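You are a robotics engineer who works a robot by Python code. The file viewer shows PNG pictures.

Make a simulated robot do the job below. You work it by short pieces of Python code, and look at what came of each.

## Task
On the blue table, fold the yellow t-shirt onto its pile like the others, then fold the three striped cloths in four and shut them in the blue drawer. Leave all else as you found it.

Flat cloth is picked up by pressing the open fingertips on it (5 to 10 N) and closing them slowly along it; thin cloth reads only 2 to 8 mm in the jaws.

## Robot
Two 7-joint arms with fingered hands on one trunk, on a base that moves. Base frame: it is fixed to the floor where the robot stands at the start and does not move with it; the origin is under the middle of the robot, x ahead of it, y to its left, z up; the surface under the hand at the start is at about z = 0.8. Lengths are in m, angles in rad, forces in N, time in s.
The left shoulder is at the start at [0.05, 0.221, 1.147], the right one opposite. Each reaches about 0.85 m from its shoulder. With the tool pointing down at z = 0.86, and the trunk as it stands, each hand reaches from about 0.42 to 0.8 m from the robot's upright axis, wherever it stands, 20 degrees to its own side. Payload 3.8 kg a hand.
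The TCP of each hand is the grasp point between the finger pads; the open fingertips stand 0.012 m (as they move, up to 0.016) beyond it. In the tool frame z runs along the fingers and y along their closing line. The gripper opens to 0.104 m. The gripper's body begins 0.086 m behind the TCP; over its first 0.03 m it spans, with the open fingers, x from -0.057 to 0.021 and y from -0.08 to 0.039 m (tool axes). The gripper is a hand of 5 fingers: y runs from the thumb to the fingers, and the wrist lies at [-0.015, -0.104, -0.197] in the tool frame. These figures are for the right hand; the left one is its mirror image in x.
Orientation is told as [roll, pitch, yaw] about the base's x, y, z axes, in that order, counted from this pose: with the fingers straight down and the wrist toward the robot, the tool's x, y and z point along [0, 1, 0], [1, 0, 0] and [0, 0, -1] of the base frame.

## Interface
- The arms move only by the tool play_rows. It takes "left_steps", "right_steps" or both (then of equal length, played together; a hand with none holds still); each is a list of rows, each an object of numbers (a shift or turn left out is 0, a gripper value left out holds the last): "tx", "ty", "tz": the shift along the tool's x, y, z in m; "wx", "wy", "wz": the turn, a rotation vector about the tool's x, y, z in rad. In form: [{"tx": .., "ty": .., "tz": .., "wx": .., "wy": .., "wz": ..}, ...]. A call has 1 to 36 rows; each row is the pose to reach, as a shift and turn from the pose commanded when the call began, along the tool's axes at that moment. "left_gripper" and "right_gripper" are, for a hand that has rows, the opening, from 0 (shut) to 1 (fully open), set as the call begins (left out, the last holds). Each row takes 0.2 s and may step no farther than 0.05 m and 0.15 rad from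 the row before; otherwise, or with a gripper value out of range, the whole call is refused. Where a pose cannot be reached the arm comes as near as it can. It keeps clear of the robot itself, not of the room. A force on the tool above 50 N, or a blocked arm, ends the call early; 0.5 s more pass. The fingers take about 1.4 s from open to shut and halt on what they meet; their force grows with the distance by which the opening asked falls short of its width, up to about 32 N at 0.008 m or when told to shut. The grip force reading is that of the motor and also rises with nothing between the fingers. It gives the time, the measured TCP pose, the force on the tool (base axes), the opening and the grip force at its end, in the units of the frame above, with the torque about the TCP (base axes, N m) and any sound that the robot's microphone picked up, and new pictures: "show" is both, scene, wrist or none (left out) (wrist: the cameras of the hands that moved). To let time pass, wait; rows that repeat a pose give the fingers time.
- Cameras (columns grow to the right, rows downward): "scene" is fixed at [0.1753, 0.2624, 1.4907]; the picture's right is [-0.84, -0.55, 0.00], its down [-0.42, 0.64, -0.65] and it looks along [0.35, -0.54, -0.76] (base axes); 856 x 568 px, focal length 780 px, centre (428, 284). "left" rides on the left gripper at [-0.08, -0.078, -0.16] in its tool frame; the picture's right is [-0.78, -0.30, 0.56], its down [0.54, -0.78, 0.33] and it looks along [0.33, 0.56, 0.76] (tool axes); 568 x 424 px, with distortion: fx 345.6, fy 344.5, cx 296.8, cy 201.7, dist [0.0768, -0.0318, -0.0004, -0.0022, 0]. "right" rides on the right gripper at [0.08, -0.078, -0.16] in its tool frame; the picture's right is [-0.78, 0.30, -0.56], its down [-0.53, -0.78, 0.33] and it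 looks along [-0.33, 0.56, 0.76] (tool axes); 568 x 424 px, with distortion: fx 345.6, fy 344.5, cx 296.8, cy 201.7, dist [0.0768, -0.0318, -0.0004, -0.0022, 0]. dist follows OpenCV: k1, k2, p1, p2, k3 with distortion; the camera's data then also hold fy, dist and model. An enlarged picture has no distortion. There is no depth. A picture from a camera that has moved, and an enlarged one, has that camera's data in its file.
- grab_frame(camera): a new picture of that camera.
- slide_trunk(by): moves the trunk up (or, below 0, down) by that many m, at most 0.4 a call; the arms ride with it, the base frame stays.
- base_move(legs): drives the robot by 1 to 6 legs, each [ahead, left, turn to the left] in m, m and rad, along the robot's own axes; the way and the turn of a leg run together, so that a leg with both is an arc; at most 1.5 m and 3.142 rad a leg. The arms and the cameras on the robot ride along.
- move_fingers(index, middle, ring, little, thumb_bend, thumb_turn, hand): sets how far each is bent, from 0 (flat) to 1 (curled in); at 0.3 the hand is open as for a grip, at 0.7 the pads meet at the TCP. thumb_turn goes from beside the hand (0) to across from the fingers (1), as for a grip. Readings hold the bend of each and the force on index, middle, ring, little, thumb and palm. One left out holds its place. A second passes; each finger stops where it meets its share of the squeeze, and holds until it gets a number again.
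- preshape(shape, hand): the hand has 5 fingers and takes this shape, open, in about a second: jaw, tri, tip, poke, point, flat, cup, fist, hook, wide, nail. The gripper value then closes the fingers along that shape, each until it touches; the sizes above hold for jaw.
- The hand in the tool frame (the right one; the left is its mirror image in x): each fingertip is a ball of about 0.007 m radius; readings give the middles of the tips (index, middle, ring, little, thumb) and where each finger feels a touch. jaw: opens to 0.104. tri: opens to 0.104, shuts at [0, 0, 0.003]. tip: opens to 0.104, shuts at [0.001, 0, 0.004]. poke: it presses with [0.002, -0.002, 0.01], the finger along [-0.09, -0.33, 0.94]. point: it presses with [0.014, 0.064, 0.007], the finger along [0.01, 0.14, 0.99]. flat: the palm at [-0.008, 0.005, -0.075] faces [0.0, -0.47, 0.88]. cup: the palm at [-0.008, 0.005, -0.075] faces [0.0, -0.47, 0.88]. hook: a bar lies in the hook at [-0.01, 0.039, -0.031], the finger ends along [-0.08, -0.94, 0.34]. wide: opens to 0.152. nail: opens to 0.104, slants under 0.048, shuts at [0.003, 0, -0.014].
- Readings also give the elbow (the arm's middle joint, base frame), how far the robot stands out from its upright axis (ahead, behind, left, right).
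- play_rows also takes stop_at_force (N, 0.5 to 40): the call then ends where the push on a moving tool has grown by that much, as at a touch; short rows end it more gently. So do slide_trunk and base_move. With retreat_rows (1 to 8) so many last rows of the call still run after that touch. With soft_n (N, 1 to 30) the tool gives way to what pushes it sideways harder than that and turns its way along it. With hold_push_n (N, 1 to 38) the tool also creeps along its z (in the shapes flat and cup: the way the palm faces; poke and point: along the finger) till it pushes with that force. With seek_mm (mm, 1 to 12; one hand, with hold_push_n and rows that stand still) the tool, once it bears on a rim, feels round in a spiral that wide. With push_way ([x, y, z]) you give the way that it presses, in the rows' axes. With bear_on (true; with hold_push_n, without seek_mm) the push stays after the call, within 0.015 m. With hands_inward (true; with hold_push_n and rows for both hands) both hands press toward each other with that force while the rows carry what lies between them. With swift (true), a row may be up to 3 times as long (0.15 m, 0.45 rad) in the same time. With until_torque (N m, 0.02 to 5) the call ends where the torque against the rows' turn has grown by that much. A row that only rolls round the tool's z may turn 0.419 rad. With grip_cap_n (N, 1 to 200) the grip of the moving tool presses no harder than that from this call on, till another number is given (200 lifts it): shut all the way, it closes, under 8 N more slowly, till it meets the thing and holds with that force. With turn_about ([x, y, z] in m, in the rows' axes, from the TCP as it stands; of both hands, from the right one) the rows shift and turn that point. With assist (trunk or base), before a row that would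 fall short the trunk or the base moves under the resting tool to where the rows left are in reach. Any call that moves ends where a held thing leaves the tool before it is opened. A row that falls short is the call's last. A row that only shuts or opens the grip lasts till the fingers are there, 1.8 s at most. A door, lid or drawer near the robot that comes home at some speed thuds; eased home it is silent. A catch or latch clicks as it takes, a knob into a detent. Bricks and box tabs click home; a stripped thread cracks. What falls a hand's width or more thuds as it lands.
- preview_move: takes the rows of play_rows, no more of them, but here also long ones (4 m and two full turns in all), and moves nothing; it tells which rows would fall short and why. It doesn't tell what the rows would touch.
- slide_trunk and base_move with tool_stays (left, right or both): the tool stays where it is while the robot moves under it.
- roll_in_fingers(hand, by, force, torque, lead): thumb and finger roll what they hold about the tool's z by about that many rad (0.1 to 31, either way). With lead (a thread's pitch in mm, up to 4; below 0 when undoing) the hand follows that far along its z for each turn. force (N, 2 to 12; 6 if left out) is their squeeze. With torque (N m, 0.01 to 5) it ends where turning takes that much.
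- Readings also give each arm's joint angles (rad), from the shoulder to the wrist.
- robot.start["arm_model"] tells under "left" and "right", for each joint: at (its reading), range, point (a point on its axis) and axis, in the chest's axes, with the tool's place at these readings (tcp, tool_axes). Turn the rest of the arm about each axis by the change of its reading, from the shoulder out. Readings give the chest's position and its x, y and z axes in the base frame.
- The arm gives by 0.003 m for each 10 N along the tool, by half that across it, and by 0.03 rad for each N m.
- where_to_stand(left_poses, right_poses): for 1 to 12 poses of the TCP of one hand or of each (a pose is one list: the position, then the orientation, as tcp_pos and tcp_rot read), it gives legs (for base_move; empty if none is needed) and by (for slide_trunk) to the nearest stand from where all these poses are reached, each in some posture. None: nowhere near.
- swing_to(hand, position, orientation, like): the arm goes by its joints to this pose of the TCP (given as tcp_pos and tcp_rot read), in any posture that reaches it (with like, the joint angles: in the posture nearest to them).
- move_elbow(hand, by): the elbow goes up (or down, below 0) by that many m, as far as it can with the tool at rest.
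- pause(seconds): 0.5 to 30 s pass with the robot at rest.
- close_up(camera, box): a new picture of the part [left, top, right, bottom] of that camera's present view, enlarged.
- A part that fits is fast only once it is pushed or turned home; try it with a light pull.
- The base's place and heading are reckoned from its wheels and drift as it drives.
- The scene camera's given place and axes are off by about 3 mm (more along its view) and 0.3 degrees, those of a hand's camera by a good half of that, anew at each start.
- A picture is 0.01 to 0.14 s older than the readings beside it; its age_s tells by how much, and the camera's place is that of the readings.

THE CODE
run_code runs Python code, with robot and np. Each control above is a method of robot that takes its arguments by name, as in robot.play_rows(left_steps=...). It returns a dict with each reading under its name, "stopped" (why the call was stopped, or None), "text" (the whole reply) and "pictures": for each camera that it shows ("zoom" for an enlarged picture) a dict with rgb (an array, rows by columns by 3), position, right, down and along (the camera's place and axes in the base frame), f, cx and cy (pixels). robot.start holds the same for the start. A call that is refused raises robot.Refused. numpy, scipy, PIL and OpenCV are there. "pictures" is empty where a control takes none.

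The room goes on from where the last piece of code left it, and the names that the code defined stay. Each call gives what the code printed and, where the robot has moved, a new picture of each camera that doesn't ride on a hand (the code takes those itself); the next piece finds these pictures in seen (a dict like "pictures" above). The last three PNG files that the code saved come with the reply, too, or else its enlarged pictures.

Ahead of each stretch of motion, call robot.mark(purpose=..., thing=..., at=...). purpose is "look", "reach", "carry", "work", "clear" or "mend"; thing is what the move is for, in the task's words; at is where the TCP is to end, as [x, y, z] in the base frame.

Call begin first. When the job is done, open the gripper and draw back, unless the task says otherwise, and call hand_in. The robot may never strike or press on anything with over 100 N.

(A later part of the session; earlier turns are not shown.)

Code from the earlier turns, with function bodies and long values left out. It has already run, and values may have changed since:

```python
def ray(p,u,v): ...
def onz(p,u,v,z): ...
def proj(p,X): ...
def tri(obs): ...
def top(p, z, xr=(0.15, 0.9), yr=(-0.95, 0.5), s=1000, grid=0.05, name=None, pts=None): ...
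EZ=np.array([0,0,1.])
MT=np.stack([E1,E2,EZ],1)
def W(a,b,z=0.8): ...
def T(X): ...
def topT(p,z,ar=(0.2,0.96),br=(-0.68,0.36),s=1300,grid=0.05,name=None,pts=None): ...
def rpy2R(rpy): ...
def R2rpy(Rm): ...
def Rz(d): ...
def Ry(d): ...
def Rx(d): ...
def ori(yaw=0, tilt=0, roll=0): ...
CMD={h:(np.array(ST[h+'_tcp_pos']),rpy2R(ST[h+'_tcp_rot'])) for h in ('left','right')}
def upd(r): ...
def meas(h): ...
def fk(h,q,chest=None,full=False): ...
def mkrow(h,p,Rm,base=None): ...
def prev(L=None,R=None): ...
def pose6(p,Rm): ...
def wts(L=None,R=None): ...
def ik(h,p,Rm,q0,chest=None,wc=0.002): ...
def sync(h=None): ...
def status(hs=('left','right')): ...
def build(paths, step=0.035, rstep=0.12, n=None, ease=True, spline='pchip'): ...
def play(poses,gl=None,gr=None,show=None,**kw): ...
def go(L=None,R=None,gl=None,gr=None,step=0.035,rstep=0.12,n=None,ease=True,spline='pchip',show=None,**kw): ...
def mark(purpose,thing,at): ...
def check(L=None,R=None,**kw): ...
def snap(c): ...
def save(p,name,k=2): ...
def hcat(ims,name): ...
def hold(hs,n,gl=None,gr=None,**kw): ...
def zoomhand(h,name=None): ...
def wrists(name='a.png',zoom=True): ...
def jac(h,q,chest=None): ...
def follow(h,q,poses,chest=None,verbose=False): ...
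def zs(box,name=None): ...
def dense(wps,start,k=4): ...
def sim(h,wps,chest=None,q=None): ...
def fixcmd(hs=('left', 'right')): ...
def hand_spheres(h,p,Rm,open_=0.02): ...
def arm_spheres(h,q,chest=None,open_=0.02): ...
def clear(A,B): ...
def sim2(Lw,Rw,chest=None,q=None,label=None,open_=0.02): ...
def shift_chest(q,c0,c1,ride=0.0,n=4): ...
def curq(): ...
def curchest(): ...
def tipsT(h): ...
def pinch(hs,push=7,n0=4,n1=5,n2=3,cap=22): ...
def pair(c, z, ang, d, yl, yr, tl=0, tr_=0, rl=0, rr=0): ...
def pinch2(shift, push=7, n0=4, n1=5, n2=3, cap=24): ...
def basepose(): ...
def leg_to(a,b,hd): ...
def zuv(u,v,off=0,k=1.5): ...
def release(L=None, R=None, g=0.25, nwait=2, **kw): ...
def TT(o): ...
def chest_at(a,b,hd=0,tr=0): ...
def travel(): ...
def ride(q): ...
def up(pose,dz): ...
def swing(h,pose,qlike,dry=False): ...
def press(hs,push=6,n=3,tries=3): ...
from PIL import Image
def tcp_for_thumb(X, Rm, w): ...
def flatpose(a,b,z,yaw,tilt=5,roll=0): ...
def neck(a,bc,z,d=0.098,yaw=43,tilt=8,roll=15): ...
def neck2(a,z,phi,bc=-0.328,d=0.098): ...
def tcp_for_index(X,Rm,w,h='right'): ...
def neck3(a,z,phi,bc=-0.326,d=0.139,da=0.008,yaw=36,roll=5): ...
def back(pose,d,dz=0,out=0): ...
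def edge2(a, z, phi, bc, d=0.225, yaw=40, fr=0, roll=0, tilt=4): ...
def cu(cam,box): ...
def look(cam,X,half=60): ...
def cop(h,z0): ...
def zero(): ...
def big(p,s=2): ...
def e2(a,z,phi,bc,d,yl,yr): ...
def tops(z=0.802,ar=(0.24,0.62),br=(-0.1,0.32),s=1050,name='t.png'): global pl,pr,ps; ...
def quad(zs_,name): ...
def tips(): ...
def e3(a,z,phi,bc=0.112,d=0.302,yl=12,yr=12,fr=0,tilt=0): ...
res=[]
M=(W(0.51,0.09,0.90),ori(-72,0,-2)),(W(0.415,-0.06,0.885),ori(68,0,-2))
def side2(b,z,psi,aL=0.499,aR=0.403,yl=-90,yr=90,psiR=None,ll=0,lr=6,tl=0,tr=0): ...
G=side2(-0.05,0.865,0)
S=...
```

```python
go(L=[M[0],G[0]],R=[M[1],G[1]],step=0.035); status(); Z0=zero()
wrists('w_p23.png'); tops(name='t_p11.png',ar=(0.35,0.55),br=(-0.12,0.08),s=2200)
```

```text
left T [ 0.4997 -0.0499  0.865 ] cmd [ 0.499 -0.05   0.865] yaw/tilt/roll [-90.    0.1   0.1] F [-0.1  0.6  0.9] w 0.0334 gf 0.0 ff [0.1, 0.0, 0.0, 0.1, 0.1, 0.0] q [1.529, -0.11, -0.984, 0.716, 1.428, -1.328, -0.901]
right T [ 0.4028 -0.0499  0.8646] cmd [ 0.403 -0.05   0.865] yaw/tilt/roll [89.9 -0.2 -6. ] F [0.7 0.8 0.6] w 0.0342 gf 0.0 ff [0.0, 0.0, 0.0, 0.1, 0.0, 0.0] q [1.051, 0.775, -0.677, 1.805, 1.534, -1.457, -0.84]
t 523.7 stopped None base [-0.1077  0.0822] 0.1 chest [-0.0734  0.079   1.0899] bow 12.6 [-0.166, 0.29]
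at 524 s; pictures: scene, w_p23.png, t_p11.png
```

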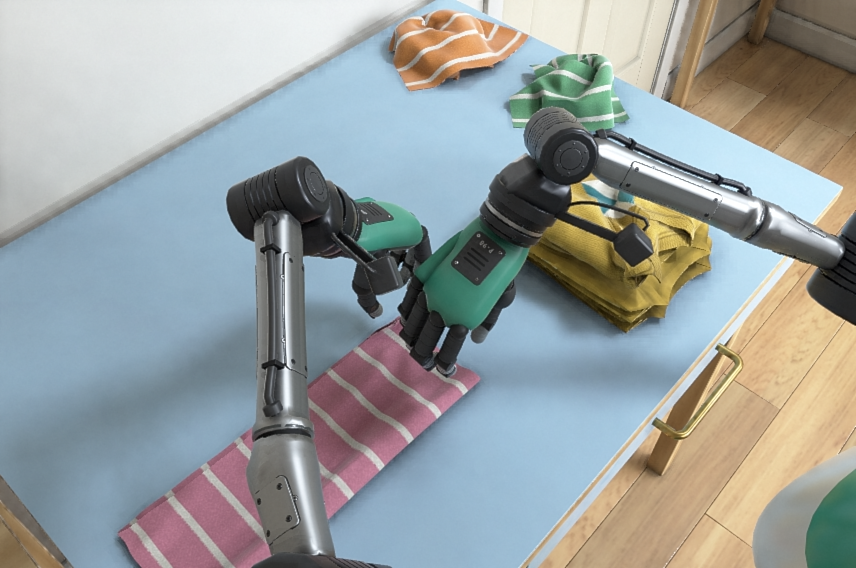

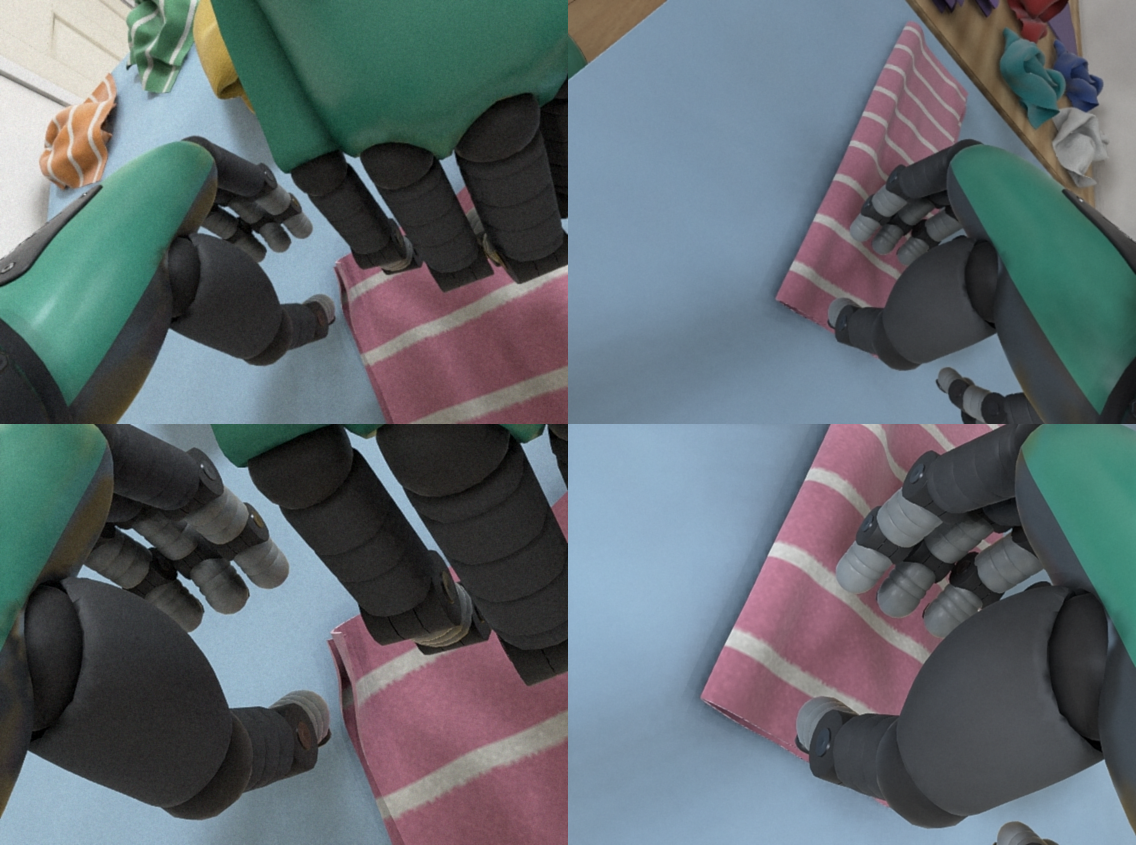

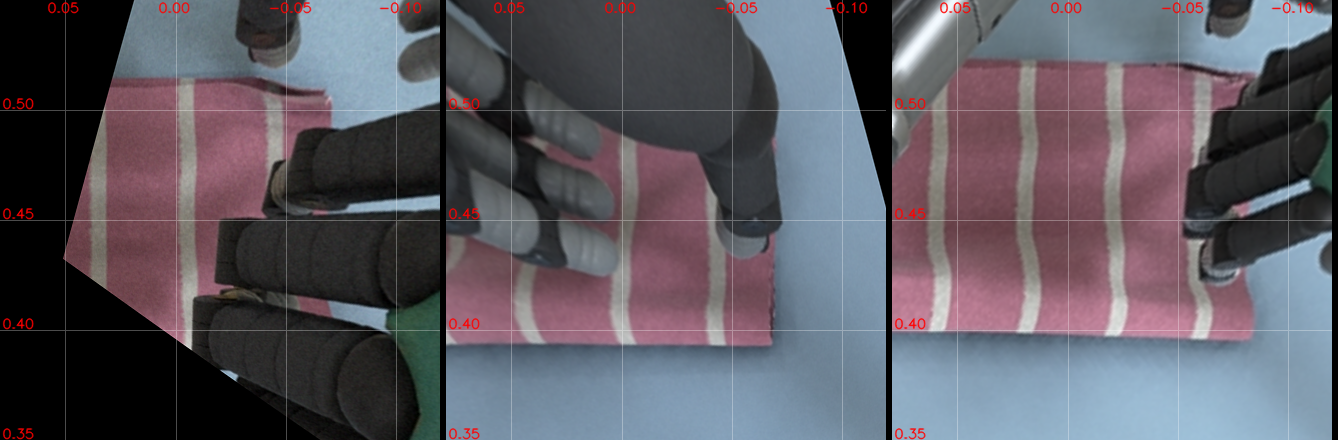

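```python
kw=dict(aL=0.495,aR=0.403,tl=-3.8,tr=0.3)
G1=side2(-0.0525,0.835,0,**kw); G2=side2(-0.0525,0.815,0,**kw)
go(L=[G1[0],(G2[0][0]+EZ*0.001,G2[0][1])],R=[G1[1],G2[1]],step=0.02)
hold(['left','right'],4,hold_push_n=8); status()
for h in ('left','right'): cop(h,Z0)
wrists('w_p24.png')
```

```text
left T [ 0.4952 -0.0529  0.8126] cmd [ 0.4952 -0.0529  0.8126] yaw/tilt/roll [-89.8  -3.2   0. ] F [ 1.7 -0.4  7.6] w 0.0334 gf 0.1 ff [6.9, 0.1, 0.1, 0.1, 0.1, 0.1] q [1.555, -0.129, -1.248, 0.627, 1.614, -1.206, -0.939]
right T [ 0.4032 -0.0522  0.8101] cmd [ 0.4032 -0.0522  0.8101] yaw/tilt/roll [89.9  0.6 -6.3] F [0.2 0.2 8.4] w 0.0346 gf 0.0 ff [0.5, 0.1, 0.0, 0.1, 3.9, 0.1] q [0.946, 0.784, -0.7, 1.773, 1.496, -1.356, -0.93]
t 526.8 stopped None base [-0.1077  0.0822] 0.1 chest [-0.0747  0.0794  1.0899] bow 12.5 [-0.166, 0.29]
left Fz 6.7 cop x,y -0.0229 0.0233 touch [[-0.0092, 0.0247, 0.0123], None, None, None, None] tips [[-0.0062, 0.0236, 0.0043], [0.0114, 0.0231, 0.0037], [0.0003, -0.0248, 0.0035]]
right Fz 7.8 cop x,y 0.0051 -0.0026 touch [[0.0102, 0.024, 0.0122], None, None, None, [0.0043, -0.0291, 0.011]] tips [[0.0057, 0.0229, 0.0037], [-0.0113, 0.0238, 0.004], [-0.0004, -0.0248, 0.0027]]
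at 527 s; pictures: scene, w_p24.png
```

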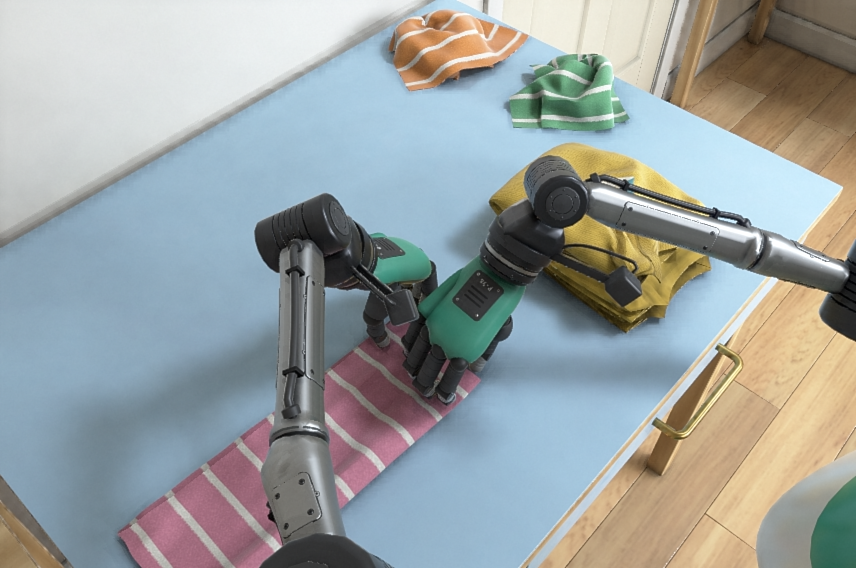

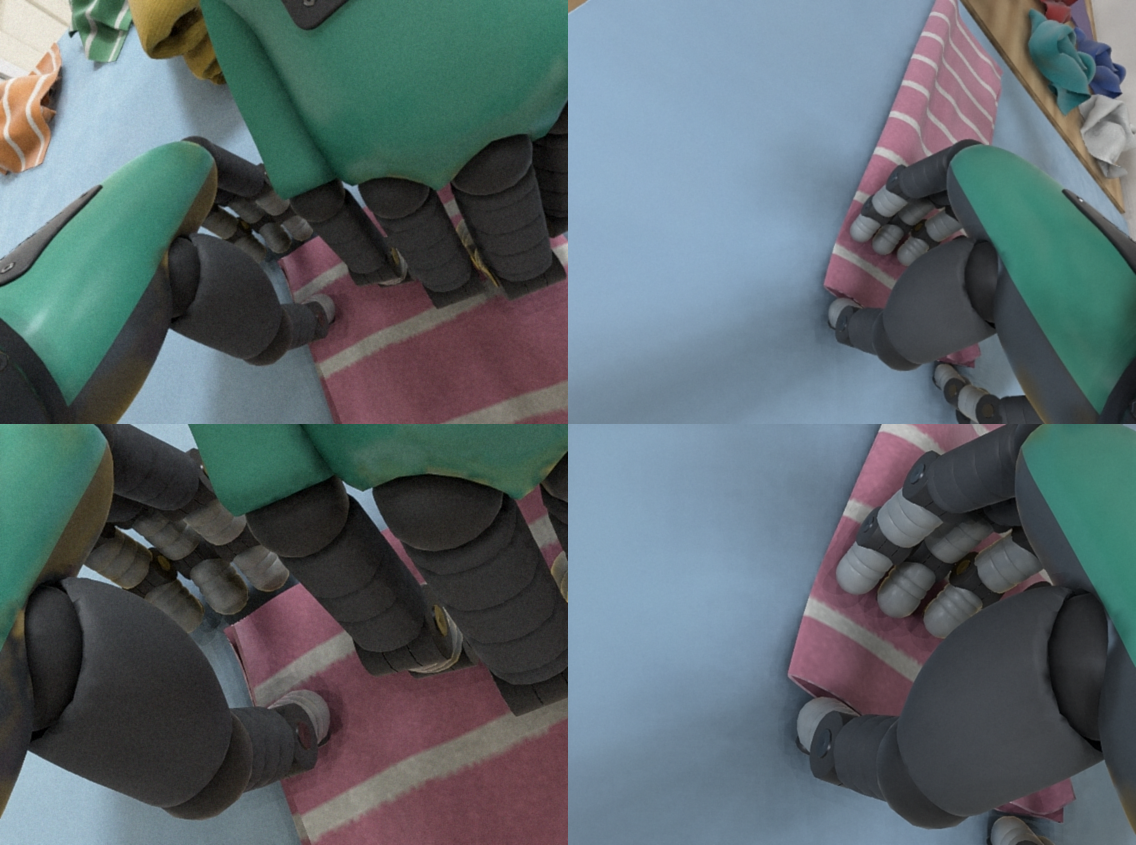

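```python
go(L=[(CMD['left'][0],ori(-90,-1.4))],R=[(CMD['right'][0],ori(90,0.0,-6))],n=3,ease=False,hold_push_n=8)
ys=[cop(h,Z0) for h in ('left','right')]
if ys[0]<0.012 and ys[1]>-0.012:
    pinch2({'left':0.011,'right':-0.011},push=8,n0=0,n1=6,cap=20)
    for h in ('left','right'): cop(h,Z0)
wrists('w_p25.png')
```

```text
left Fz 6.4 cop x,y -0.0179 0.0246 touch [[-0.0098, 0.0241, 0.0114], None, None, None, None] tips [[-0.0062, 0.0236, 0.0043], [0.0114, 0.0231, 0.0037], [0.0003, -0.0248, 0.0035]]
right Fz 7.8 cop x,y 0.0039 0.0167 touch [[0.0104, 0.024, 0.0114], None, None, None, None] tips [[0.0057, 0.0229, 0.0037], [-0.0113, 0.0238, 0.004], [0.0003, -0.0241, 0.0032]]
at 528 s; pictures: scene, w_p25.png
```

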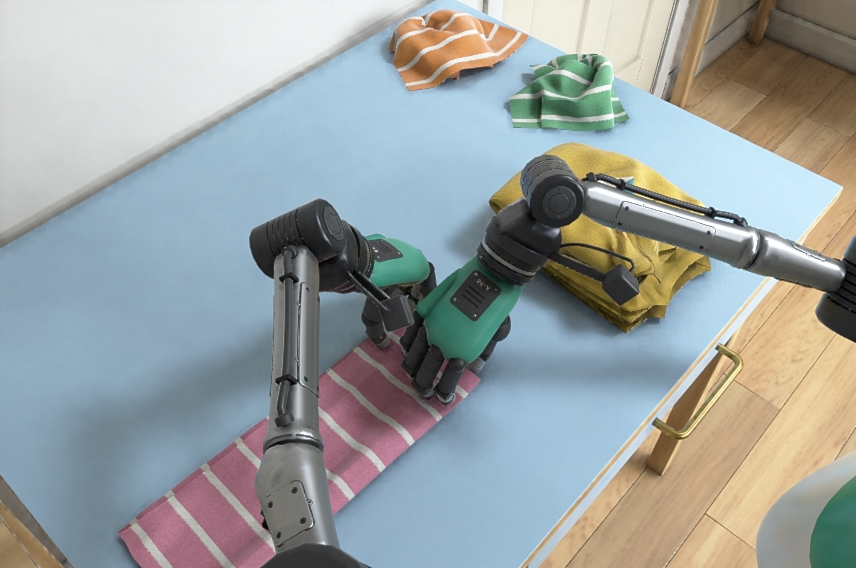

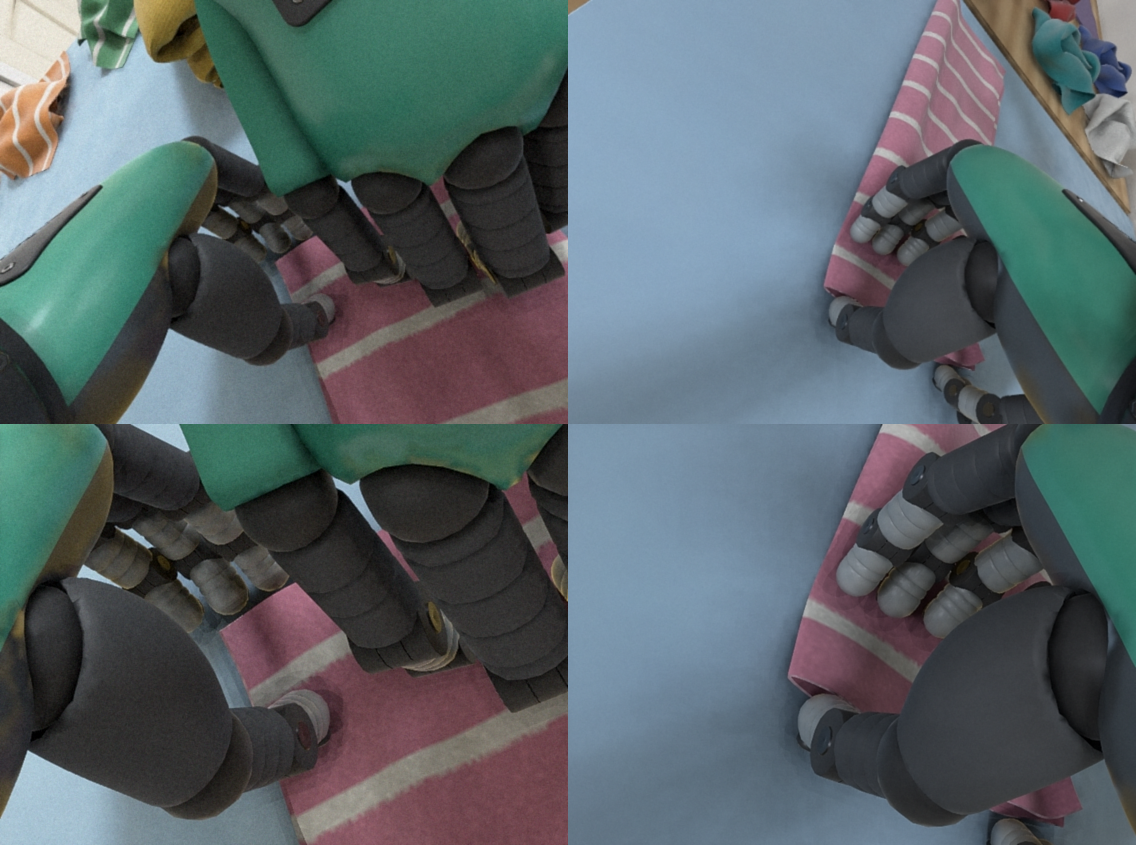

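```python
go(L=[(CMD['left'][0],ori(-90,0.3))],R=[(CMD['right'][0],ori(90,0.3,-6))],n=3,ease=False,hold_push_n=8)
ys=[cop(h,Z0) for h in ('left','right')]
pinch2({'left':0.011,'right':-0.011},push=8,n0=0,n1=6,cap=20)
for h in ('left','right'): cop(h,Z0)
wrists('w_p26.png')
```

```text
left Fz 6.7 cop x,y -0.0072 -0.0171 touch [[-0.0111, 0.0258, 0.0132], None, None, None, None] tips [[-0.0062, 0.0249, 0.0042], [0.0114, 0.0231, 0.0037], [0.0008, -0.0249, 0.0035]]
right Fz 7.6 cop x,y 0.0072 0.0204 touch [[0.0098, 0.0246, 0.0114], None, None, None, None] tips [[0.0057, 0.0229, 0.0037], [-0.0113, 0.0238, 0.004], [0.0001, -0.0251, 0.0031]]
  widths [0.0, 0.0]
left T [ 0.4939 -0.0643  0.8122] cmd [ 0.4939 -0.0643  0.8122] yaw/tilt/roll [-89.9  -0.   -0.1] F [-2.5  0.1  7.9] w 0.0 gf 19.6 ff [0.0, 0.0, 0.1, 0.0, 0.1, 0.1] q [1.534, -0.134, -1.216, 0.625, 1.627, -1.178, -0.962]
right T [ 0.4044 -0.0627  0.8103] cmd [ 0.4044 -0.0627  0.8103] yaw/tilt/roll [90.1 -0.  -6.5] F [3.2 1.3 6.4] w 0.0 gf 19.8 ff [0.0, 0.0, 0.0, 0.0, 0.0, 0.0] q [0.942, 0.801, -0.689, 1.77, 1.504, -1.365, -0.953]
t 531.8 stopped None base [-0.1077  0.0822] 0.1 chest [-0.0744  0.0795  1.0898] bow 12.6 [-0.166, 0.29]
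left Fz 7.0 cop x,y -0.0039 -0.0126 touch [[-0.0111, 0.0258, 0.0132], None, None, None, None] tips [[-0.0051, 0.0046, 0.0045], [0.0117, 0.0035, 0.0023], [0.0004, -0.0094, 0.0033]]
right Fz 5.5 cop x,y 0.0022 -0.0034 touch [None, None, None, None, [0.0019, -0.0156, 0.0142]] tips [[0.0061, 0.0062, 0.0035], [-0.0117, 0.0033, 0.0045], [-0.0009, -0.0056, 0.0029]]
at 532 s; pictures: scene, w_p26.png
```

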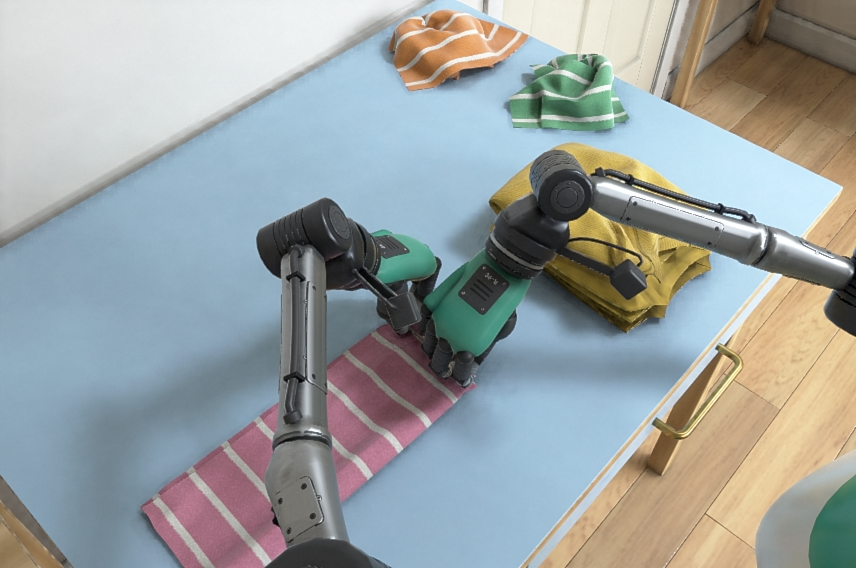

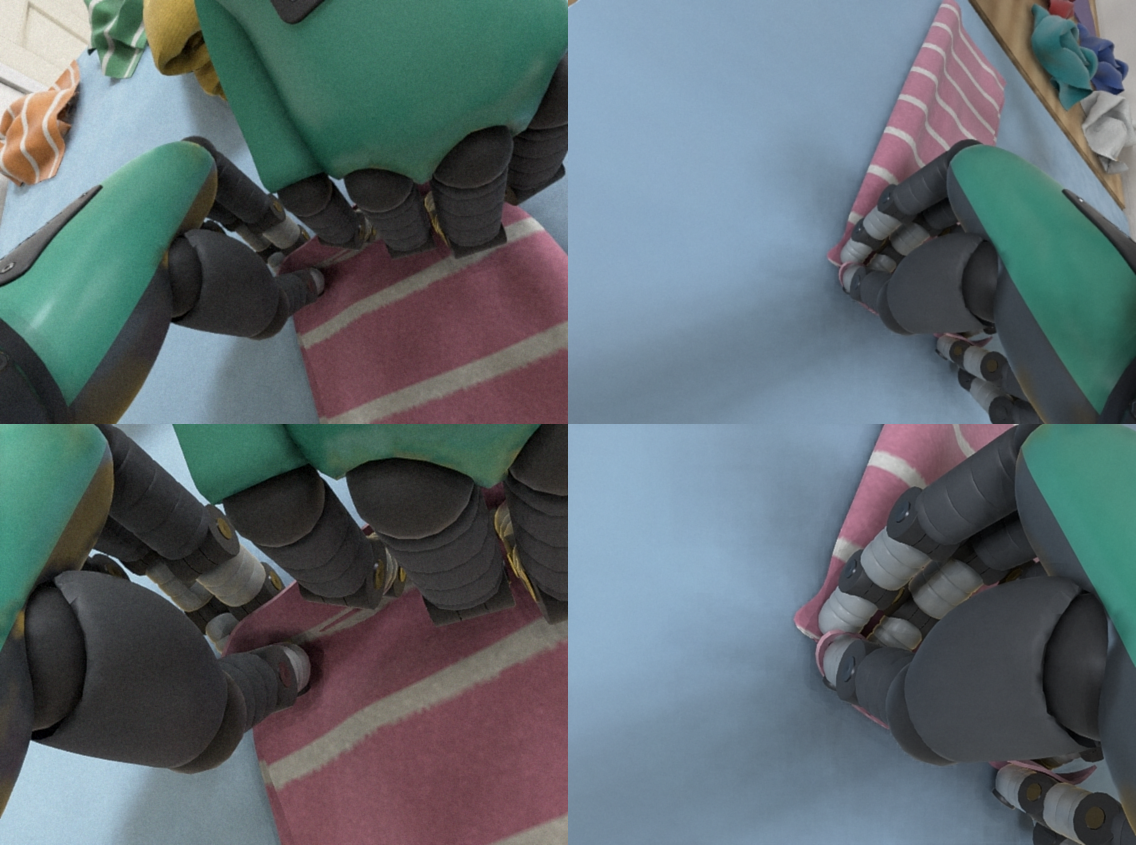

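```python
kw=dict(aL=0.493,aR=0.4065)
S=[side2(-0.04,0.86,0,**kw),side2(0.0,0.895,3,psiR=0,**kw)]
mark('work','pink striped cloth: second fold',S[-1][1][0])
go(L=[s[0] for s in S],R=[s[1] for s in S],step=0.018); status(); tips()
wrists('w_p27.png'); z1=cu('scene',[280,250,520,450]); Image.fromarray(z1['rgb']).save('z_p27.png')
```

```text
left T [ 0.4935 -0.0001  0.8955] cmd [ 0.493 -0.     0.895] yaw/tilt/roll [-89.7   2.8  -0.2] F [-0.8  0.1  0.8] w 0.0 gf 20.2 ff [0.0, 0.0, 0.1, 0.1, 0.0, 0.0] q [1.641, 0.168, -1.26, 0.988, 1.791, -1.237, -0.838]
right T [0.4071 0.     0.8948] cmd [0.4065 0.     0.895 ] yaw/tilt/roll [90.1 -0.4 -5.8] F [2.  1.5 0.2] w 0.0 gf 19.8 ff [0.0, 0.0, 0.0, 0.1, 0.0, 0.1] q [1.162, 0.639, -0.726, 1.775, 1.48, -1.506, -0.717]
t 533.9 stopped None base [-0.1077  0.0822] 0.1 chest [-0.0734  0.0791  1.0899] bow 12.6 [-0.166, 0.29]
left [[-0.0057, 0.0047, 0.0051], [0.0111, 0.0012, 0.0028], [0.0004, -0.0094, 0.0033]]
right [[0.0068, 0.006, 0.003], [-0.0117, 0.0033, 0.0045], [-0.001, -0.003, 0.0019]]
at 534 s; pictures: scene, w_p27.png, z_p27.png
```

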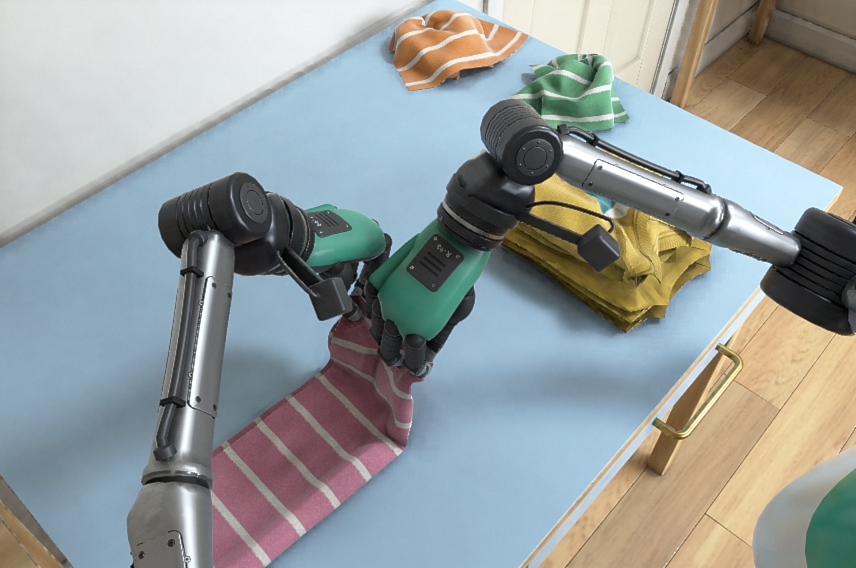

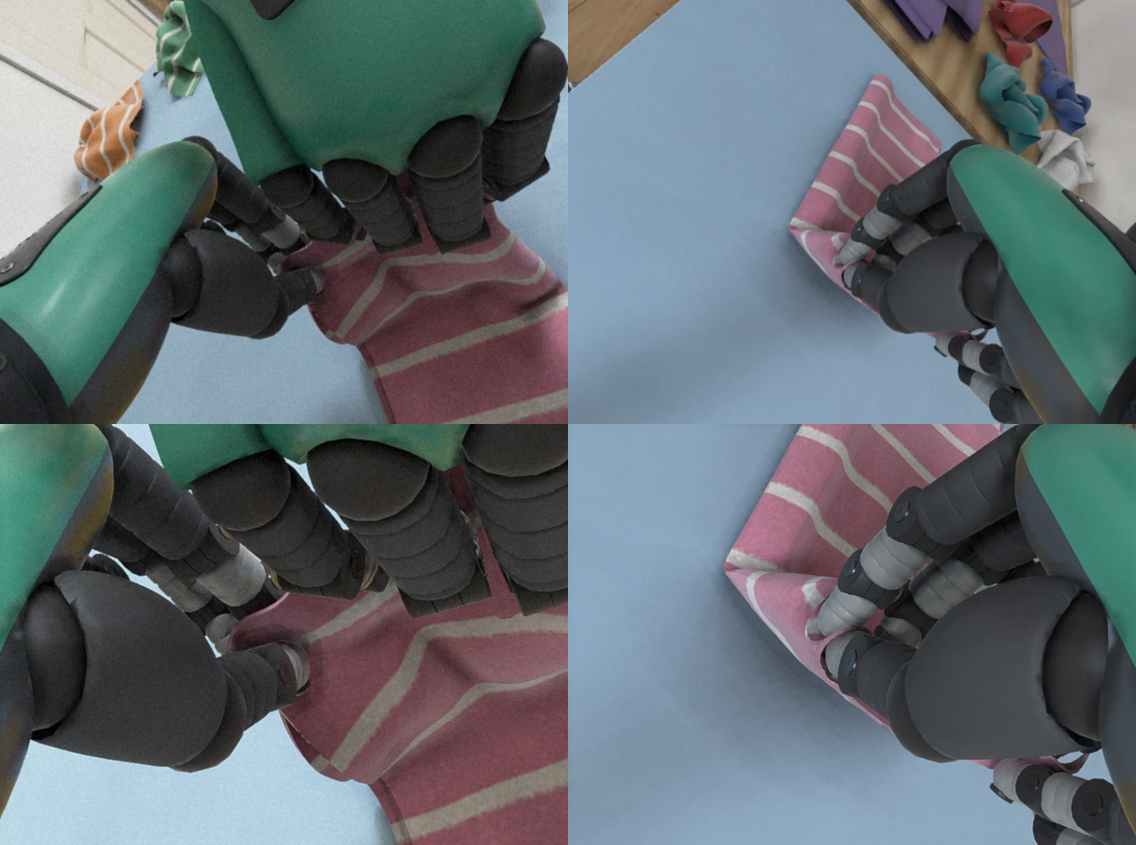

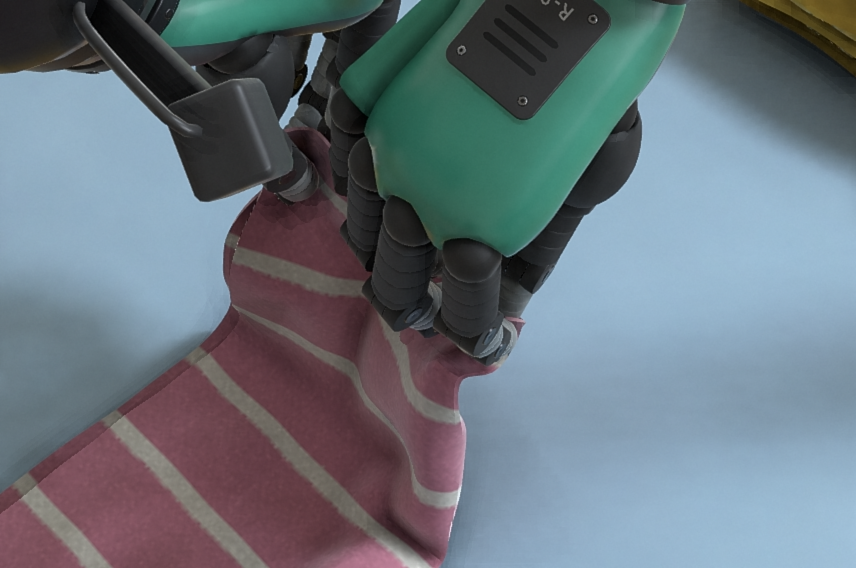

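```python
S=[side2(0.10,0.915,10,psiR=0,**kw),side2(0.185,0.885,14,psiR=3,**kw),side2(0.226,0.845,14,psiR=5,**kw)]
mark('work','pink striped cloth: second fold',S[-1][1][0])
go(L=[s[0] for s in S],R=[s[1] for s in S],step=0.022); status(); tips()
wrists('w_p28.png'); tops(name='t_p12.png',ar=(0.35,0.55),br=(0.04,0.3),s=1700)
```

```text
left T [0.4932 0.2263 0.8453] cmd [0.493 0.226 0.845] yaw/tilt/roll [-90.   14.   -0.1] F [-1.1  0.1  0.9] w 0.0 gf 19.3 ff [0.1, 0.0, 0.1, 0.1, 0.1, 0.0] q [1.377, 0.689, -1.059, 1.15, 2.026, -1.344, -1.274]
right T [0.4067 0.2263 0.8449] cmd [0.4065 0.226  0.845 ] yaw/tilt/roll [89.8 -5.2 -5.9] F [2.3 1.2 0.4] w 0.0 gf 19.4 ff [0.0, 0.1, 0.0, 0.0, 0.0, 0.1] q [1.319, 0.044, -1.051, 1.361, 1.15, -1.361, -0.506]
t 537.0 stopped None base [-0.1077  0.0822] 0.1 chest [-0.0734  0.0792  1.0898] bow 12.6 [-0.166, 0.29]
left [[-0.0057, 0.0047, 0.0051], [0.0111, 0.0012, 0.0028], [0.0004, -0.0094, 0.0033]]
right [[0.0068, 0.006, 0.003], [-0.0117, 0.0033, 0.0045], [-0.001, -0.003, 0.0019]]
at 537 s; pictures: scene, w_p28.png, t_p12.png
```

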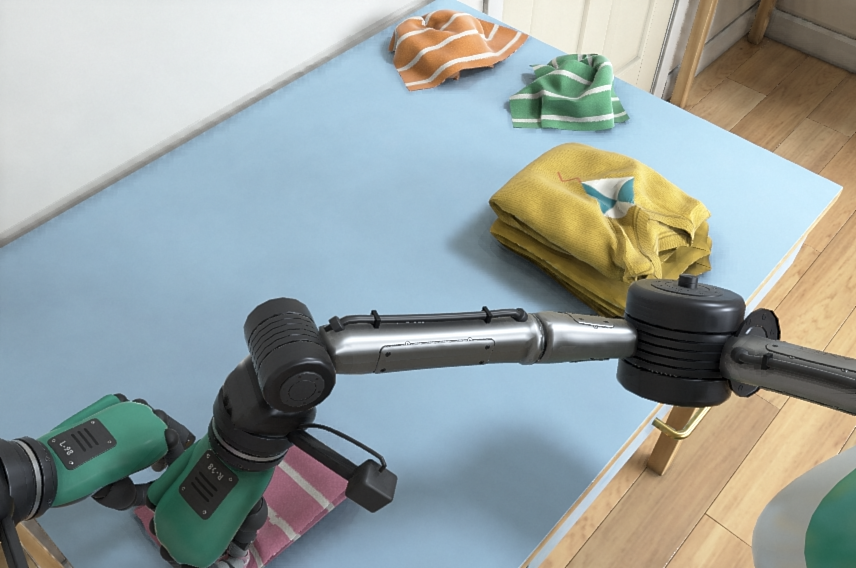

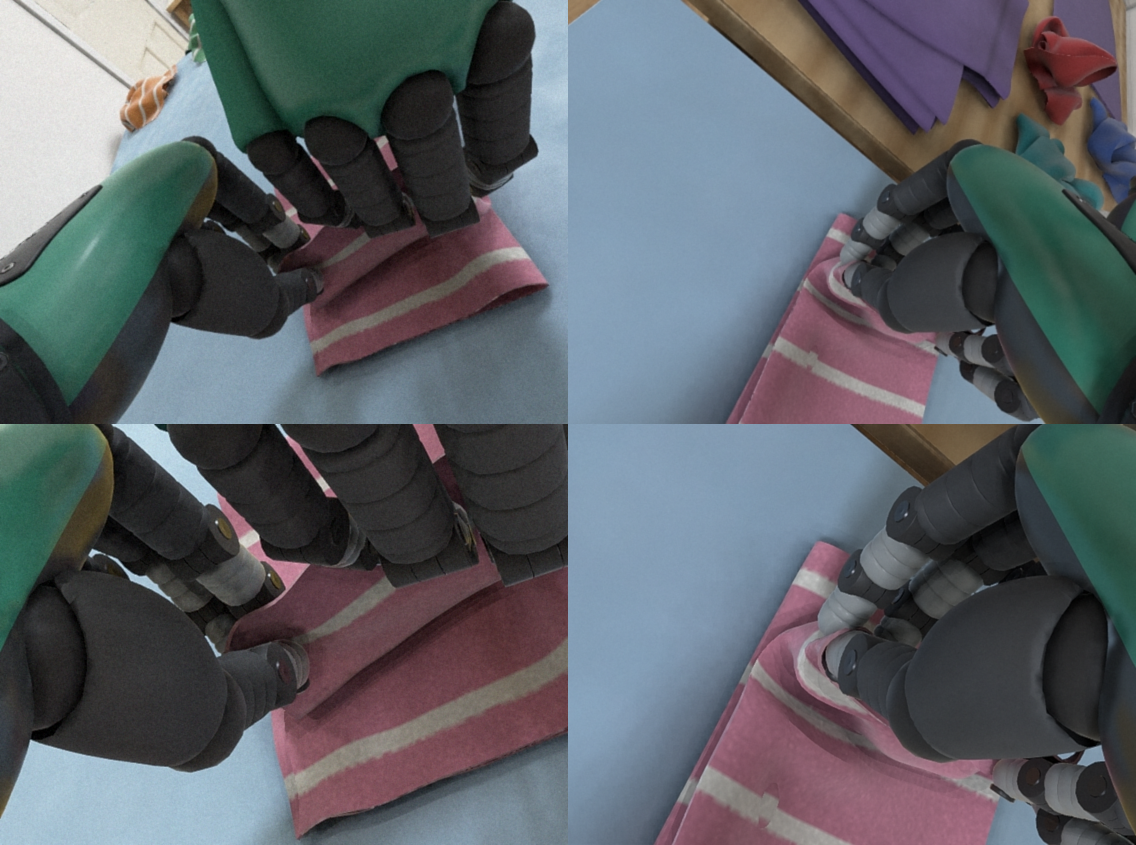

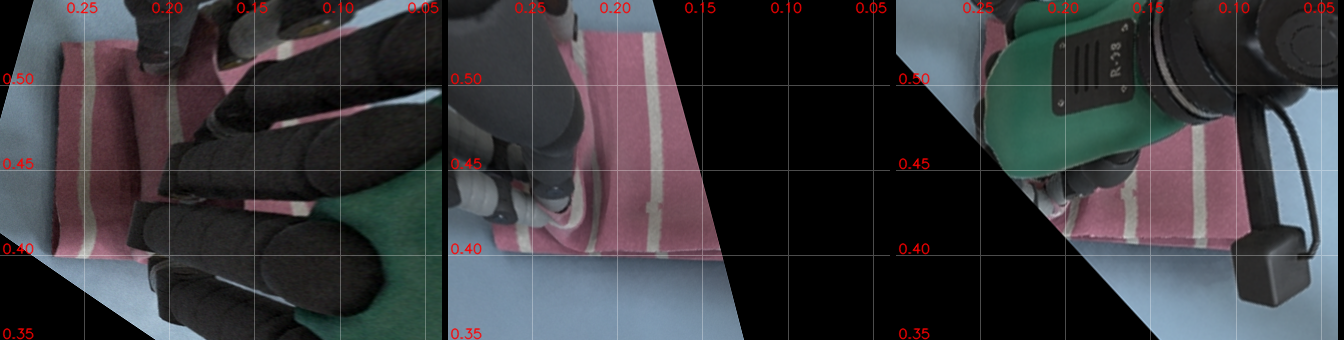

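```python
kw2=dict(aL=0.496,aR=0.4085)
F0=side2(0.243,0.826,16,psiR=8,**kw2); F1=side2(0.258,0.853,14,psiR=6,**kw2)
F2=(W(0.50,0.27,0.93),ori(-70,5)),(W(0.40,0.20,0.93),ori(70,0,-4))
sim2([F0[0],F1[0],F2[0]],[F0[1],F1[1],F2[1]],curchest(),curq(),'',open_=0.034)
go(L=[F0[0]],R=[F0[1]],step=0.012)
mark('clear','pink striped cloth',F2[1][0])
release(L=[F0[0],F1[0],F2[0]],R=[F0[1],F1[1],F2[1]],g=0.32,nwait=3,step=0.025); status()
wrists('w_p29.png',zoom=False); tops(z=0.806,name='t_p13.png',ar=(0.35,0.57),br=(0.04,0.3),s=1700)
```

```text
l: err 0.000@2 marg 0.60 j6@1 elb [0.19 0.47 0.99] | r: err 0.000@2 marg 0.33 j2@1 elb [ 0.23 -0.11  0.97] |  clear (0.016, 5, 4) @ 0
left T [0.5008 0.2698 0.9301] cmd [0.5  0.27 0.93] yaw/tilt/roll [-70.1   4.8  -0.3] F [0.3 0.  0.7] w 0.0338 gf 0.0 ff [0.0, 0.0, 0.1, 0.0, 0.0, 0.1] q [1.552, 0.852, -1.1, 1.372, 1.859, -1.286, -0.777]
right T [0.4002 0.2003 0.9286] cmd [0.4  0.2  0.93] yaw/tilt/roll [70.1 -0.3 -3.7] F [0.3 0.5 0.2] w 0.035 gf 0.1 ff [0.0, 0.0, 0.0, 0.0, 0.0, 0.0] q [1.503, 0.229, -1.114, 1.618, 1.206, -1.319, 0.016]
t 541.6 stopped None base [-0.1077  0.0822] 0.1 chest [-0.0732  0.0795  1.0896] bow 12.7 [-0.166, 0.29]
at 542 s; pictures: scene, w_p29.png, t_p13.png
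```

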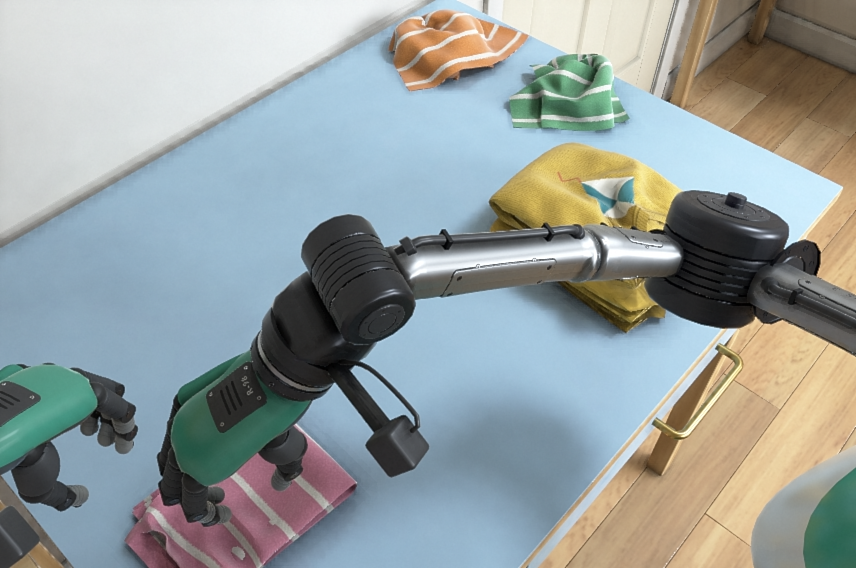

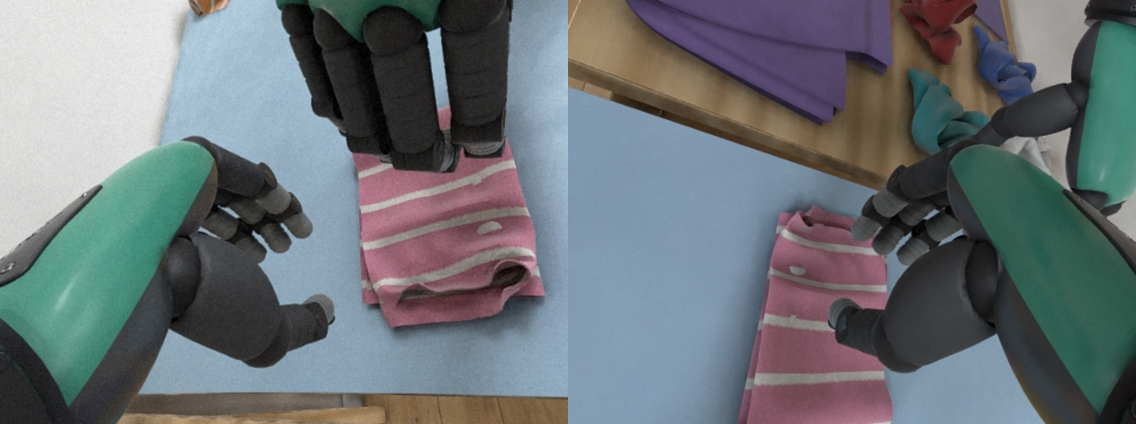

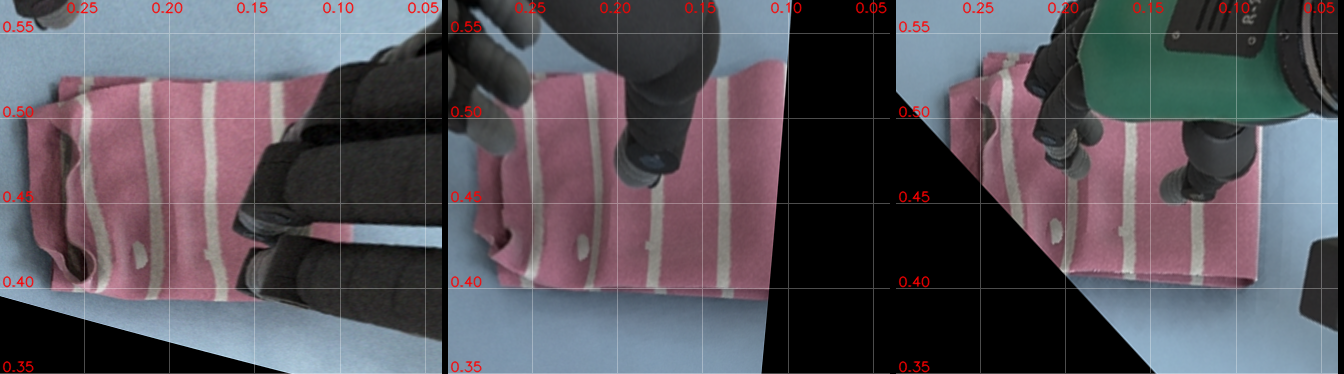

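```python
zg=cu('scene',[490,35,645,140]); zo=cu('scene',[380,0,535,103])
Image.fromarray(zg['rgb']).save('zg.png'); Image.fromarray(zo['rgb']).save('zo.png')
hcat([topT(zg,0.802,(0.48,0.8),(-0.72,-0.38),1700),topT(zo,0.802,(0.68,1.0),(-0.7,-0.36),1700)],'t_go.png')
```

```text
at 542 s; pictures: zg.png, zo.png, t_go.png
```

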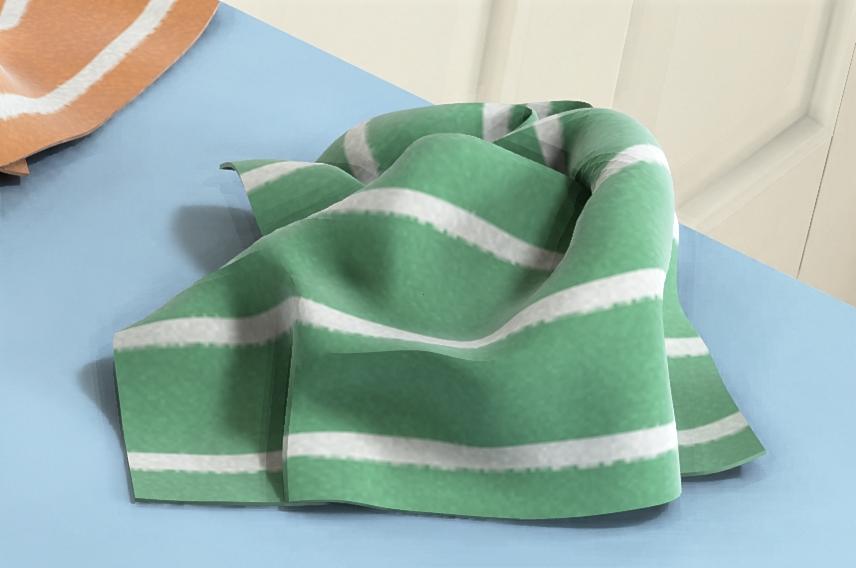

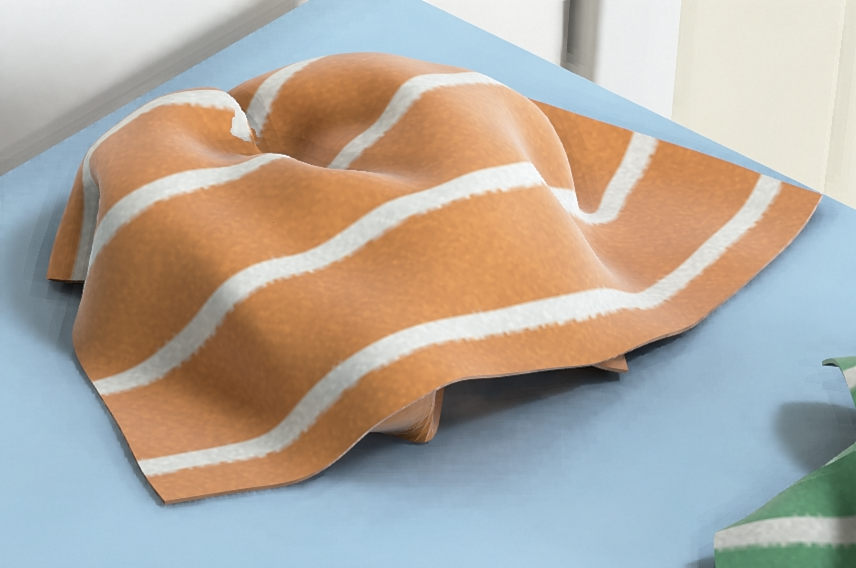

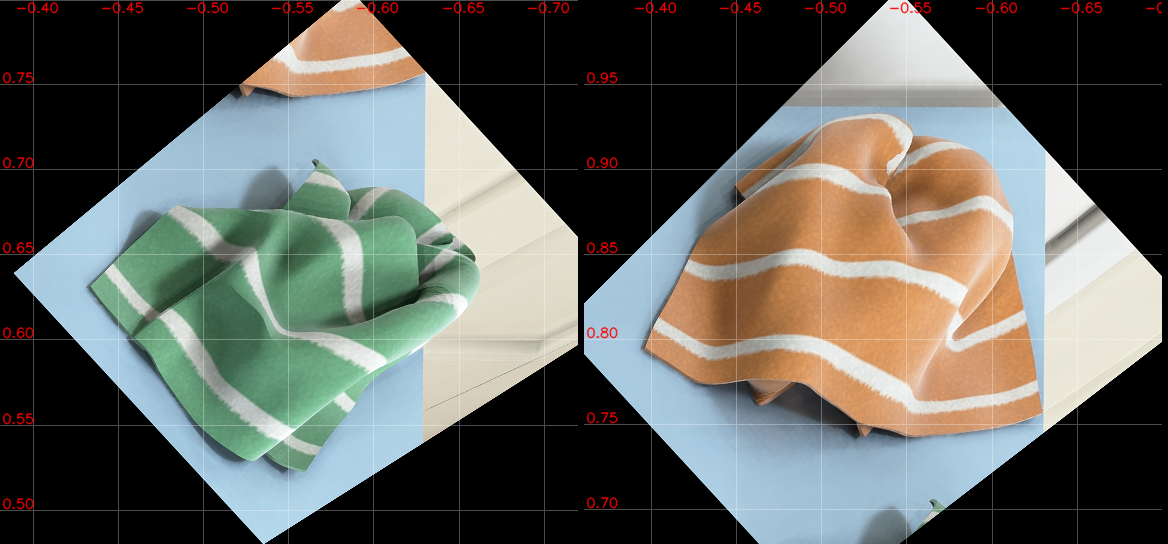

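```python
Rs=ori(75,0,0)
p0=W(0.423,0.185,0.818); p1=W(0.298,0.192,0.818)
sim2([CMD['left']]*2,[(p0,Rs),(p1,Rs)],curchest(),curq(),'',open_=0.034)
mark('carry','folded pink cloth: slide it to the front edge to make room',p1)
go(R=[(p0+EZ*0.03,Rs),(p0,Rs)],step=0.03)
hold(['right'],3,hold_push_n=5); status(['right'])
pc,Rc=CMD['right']
go(R=[(pc+(p1-p0),Rc)],step=0.02,hold_push_n=5); status(['right'])
wrists('w_p30.png',zoom=False)
```

```text
l: err 0.000@0 marg 0.72 j6@0 elb [0.17 0.5  1.04] | r: err 0.000@0 marg 0.57 j4@1 elb [ 0.21 -0.23  0.94] |  clear (0.029, 0, 4) @ 0
right T [0.4228 0.1854 0.8121] cmd [0.4228 0.1854 0.8121] yaw/tilt/roll [75.  -0.3  0.2] F [0.5 0.3 1.4] w 0.035 gf 0.1 ff [0.0, 0.1, 0.1, 0.1, 0.0, 0.1] q [1.328, 0.255, -1.175, 1.454, 1.251, -1.141, -0.269]
t 544.1 stopped None base [-0.1077  0.0822] 0.1 chest [-0.0734  0.0792  1.0895] bow 12.7 [-0.166, 0.29]
right T [0.2989 0.1926 0.8125] cmd [0.2989 0.1926 0.8125] yaw/tilt/roll [74.9 -0.2 -0. ] F [1.4 0.7 4.6] w 0.0342 gf 0.0 ff [0.0, 0.0, 0.1, 0.0, 0.1, 0.0] q [1.222, 0.377, -1.237, 1.937, 1.037, -1.197, 0.103]
t 546.2 stopped None base [-0.1077  0.0822] 0.1 chest [-0.0735  0.0793  1.0895] bow 12.6 [-0.166, 0.29]
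at 546 s; pictures: scene, w_p30.png
```

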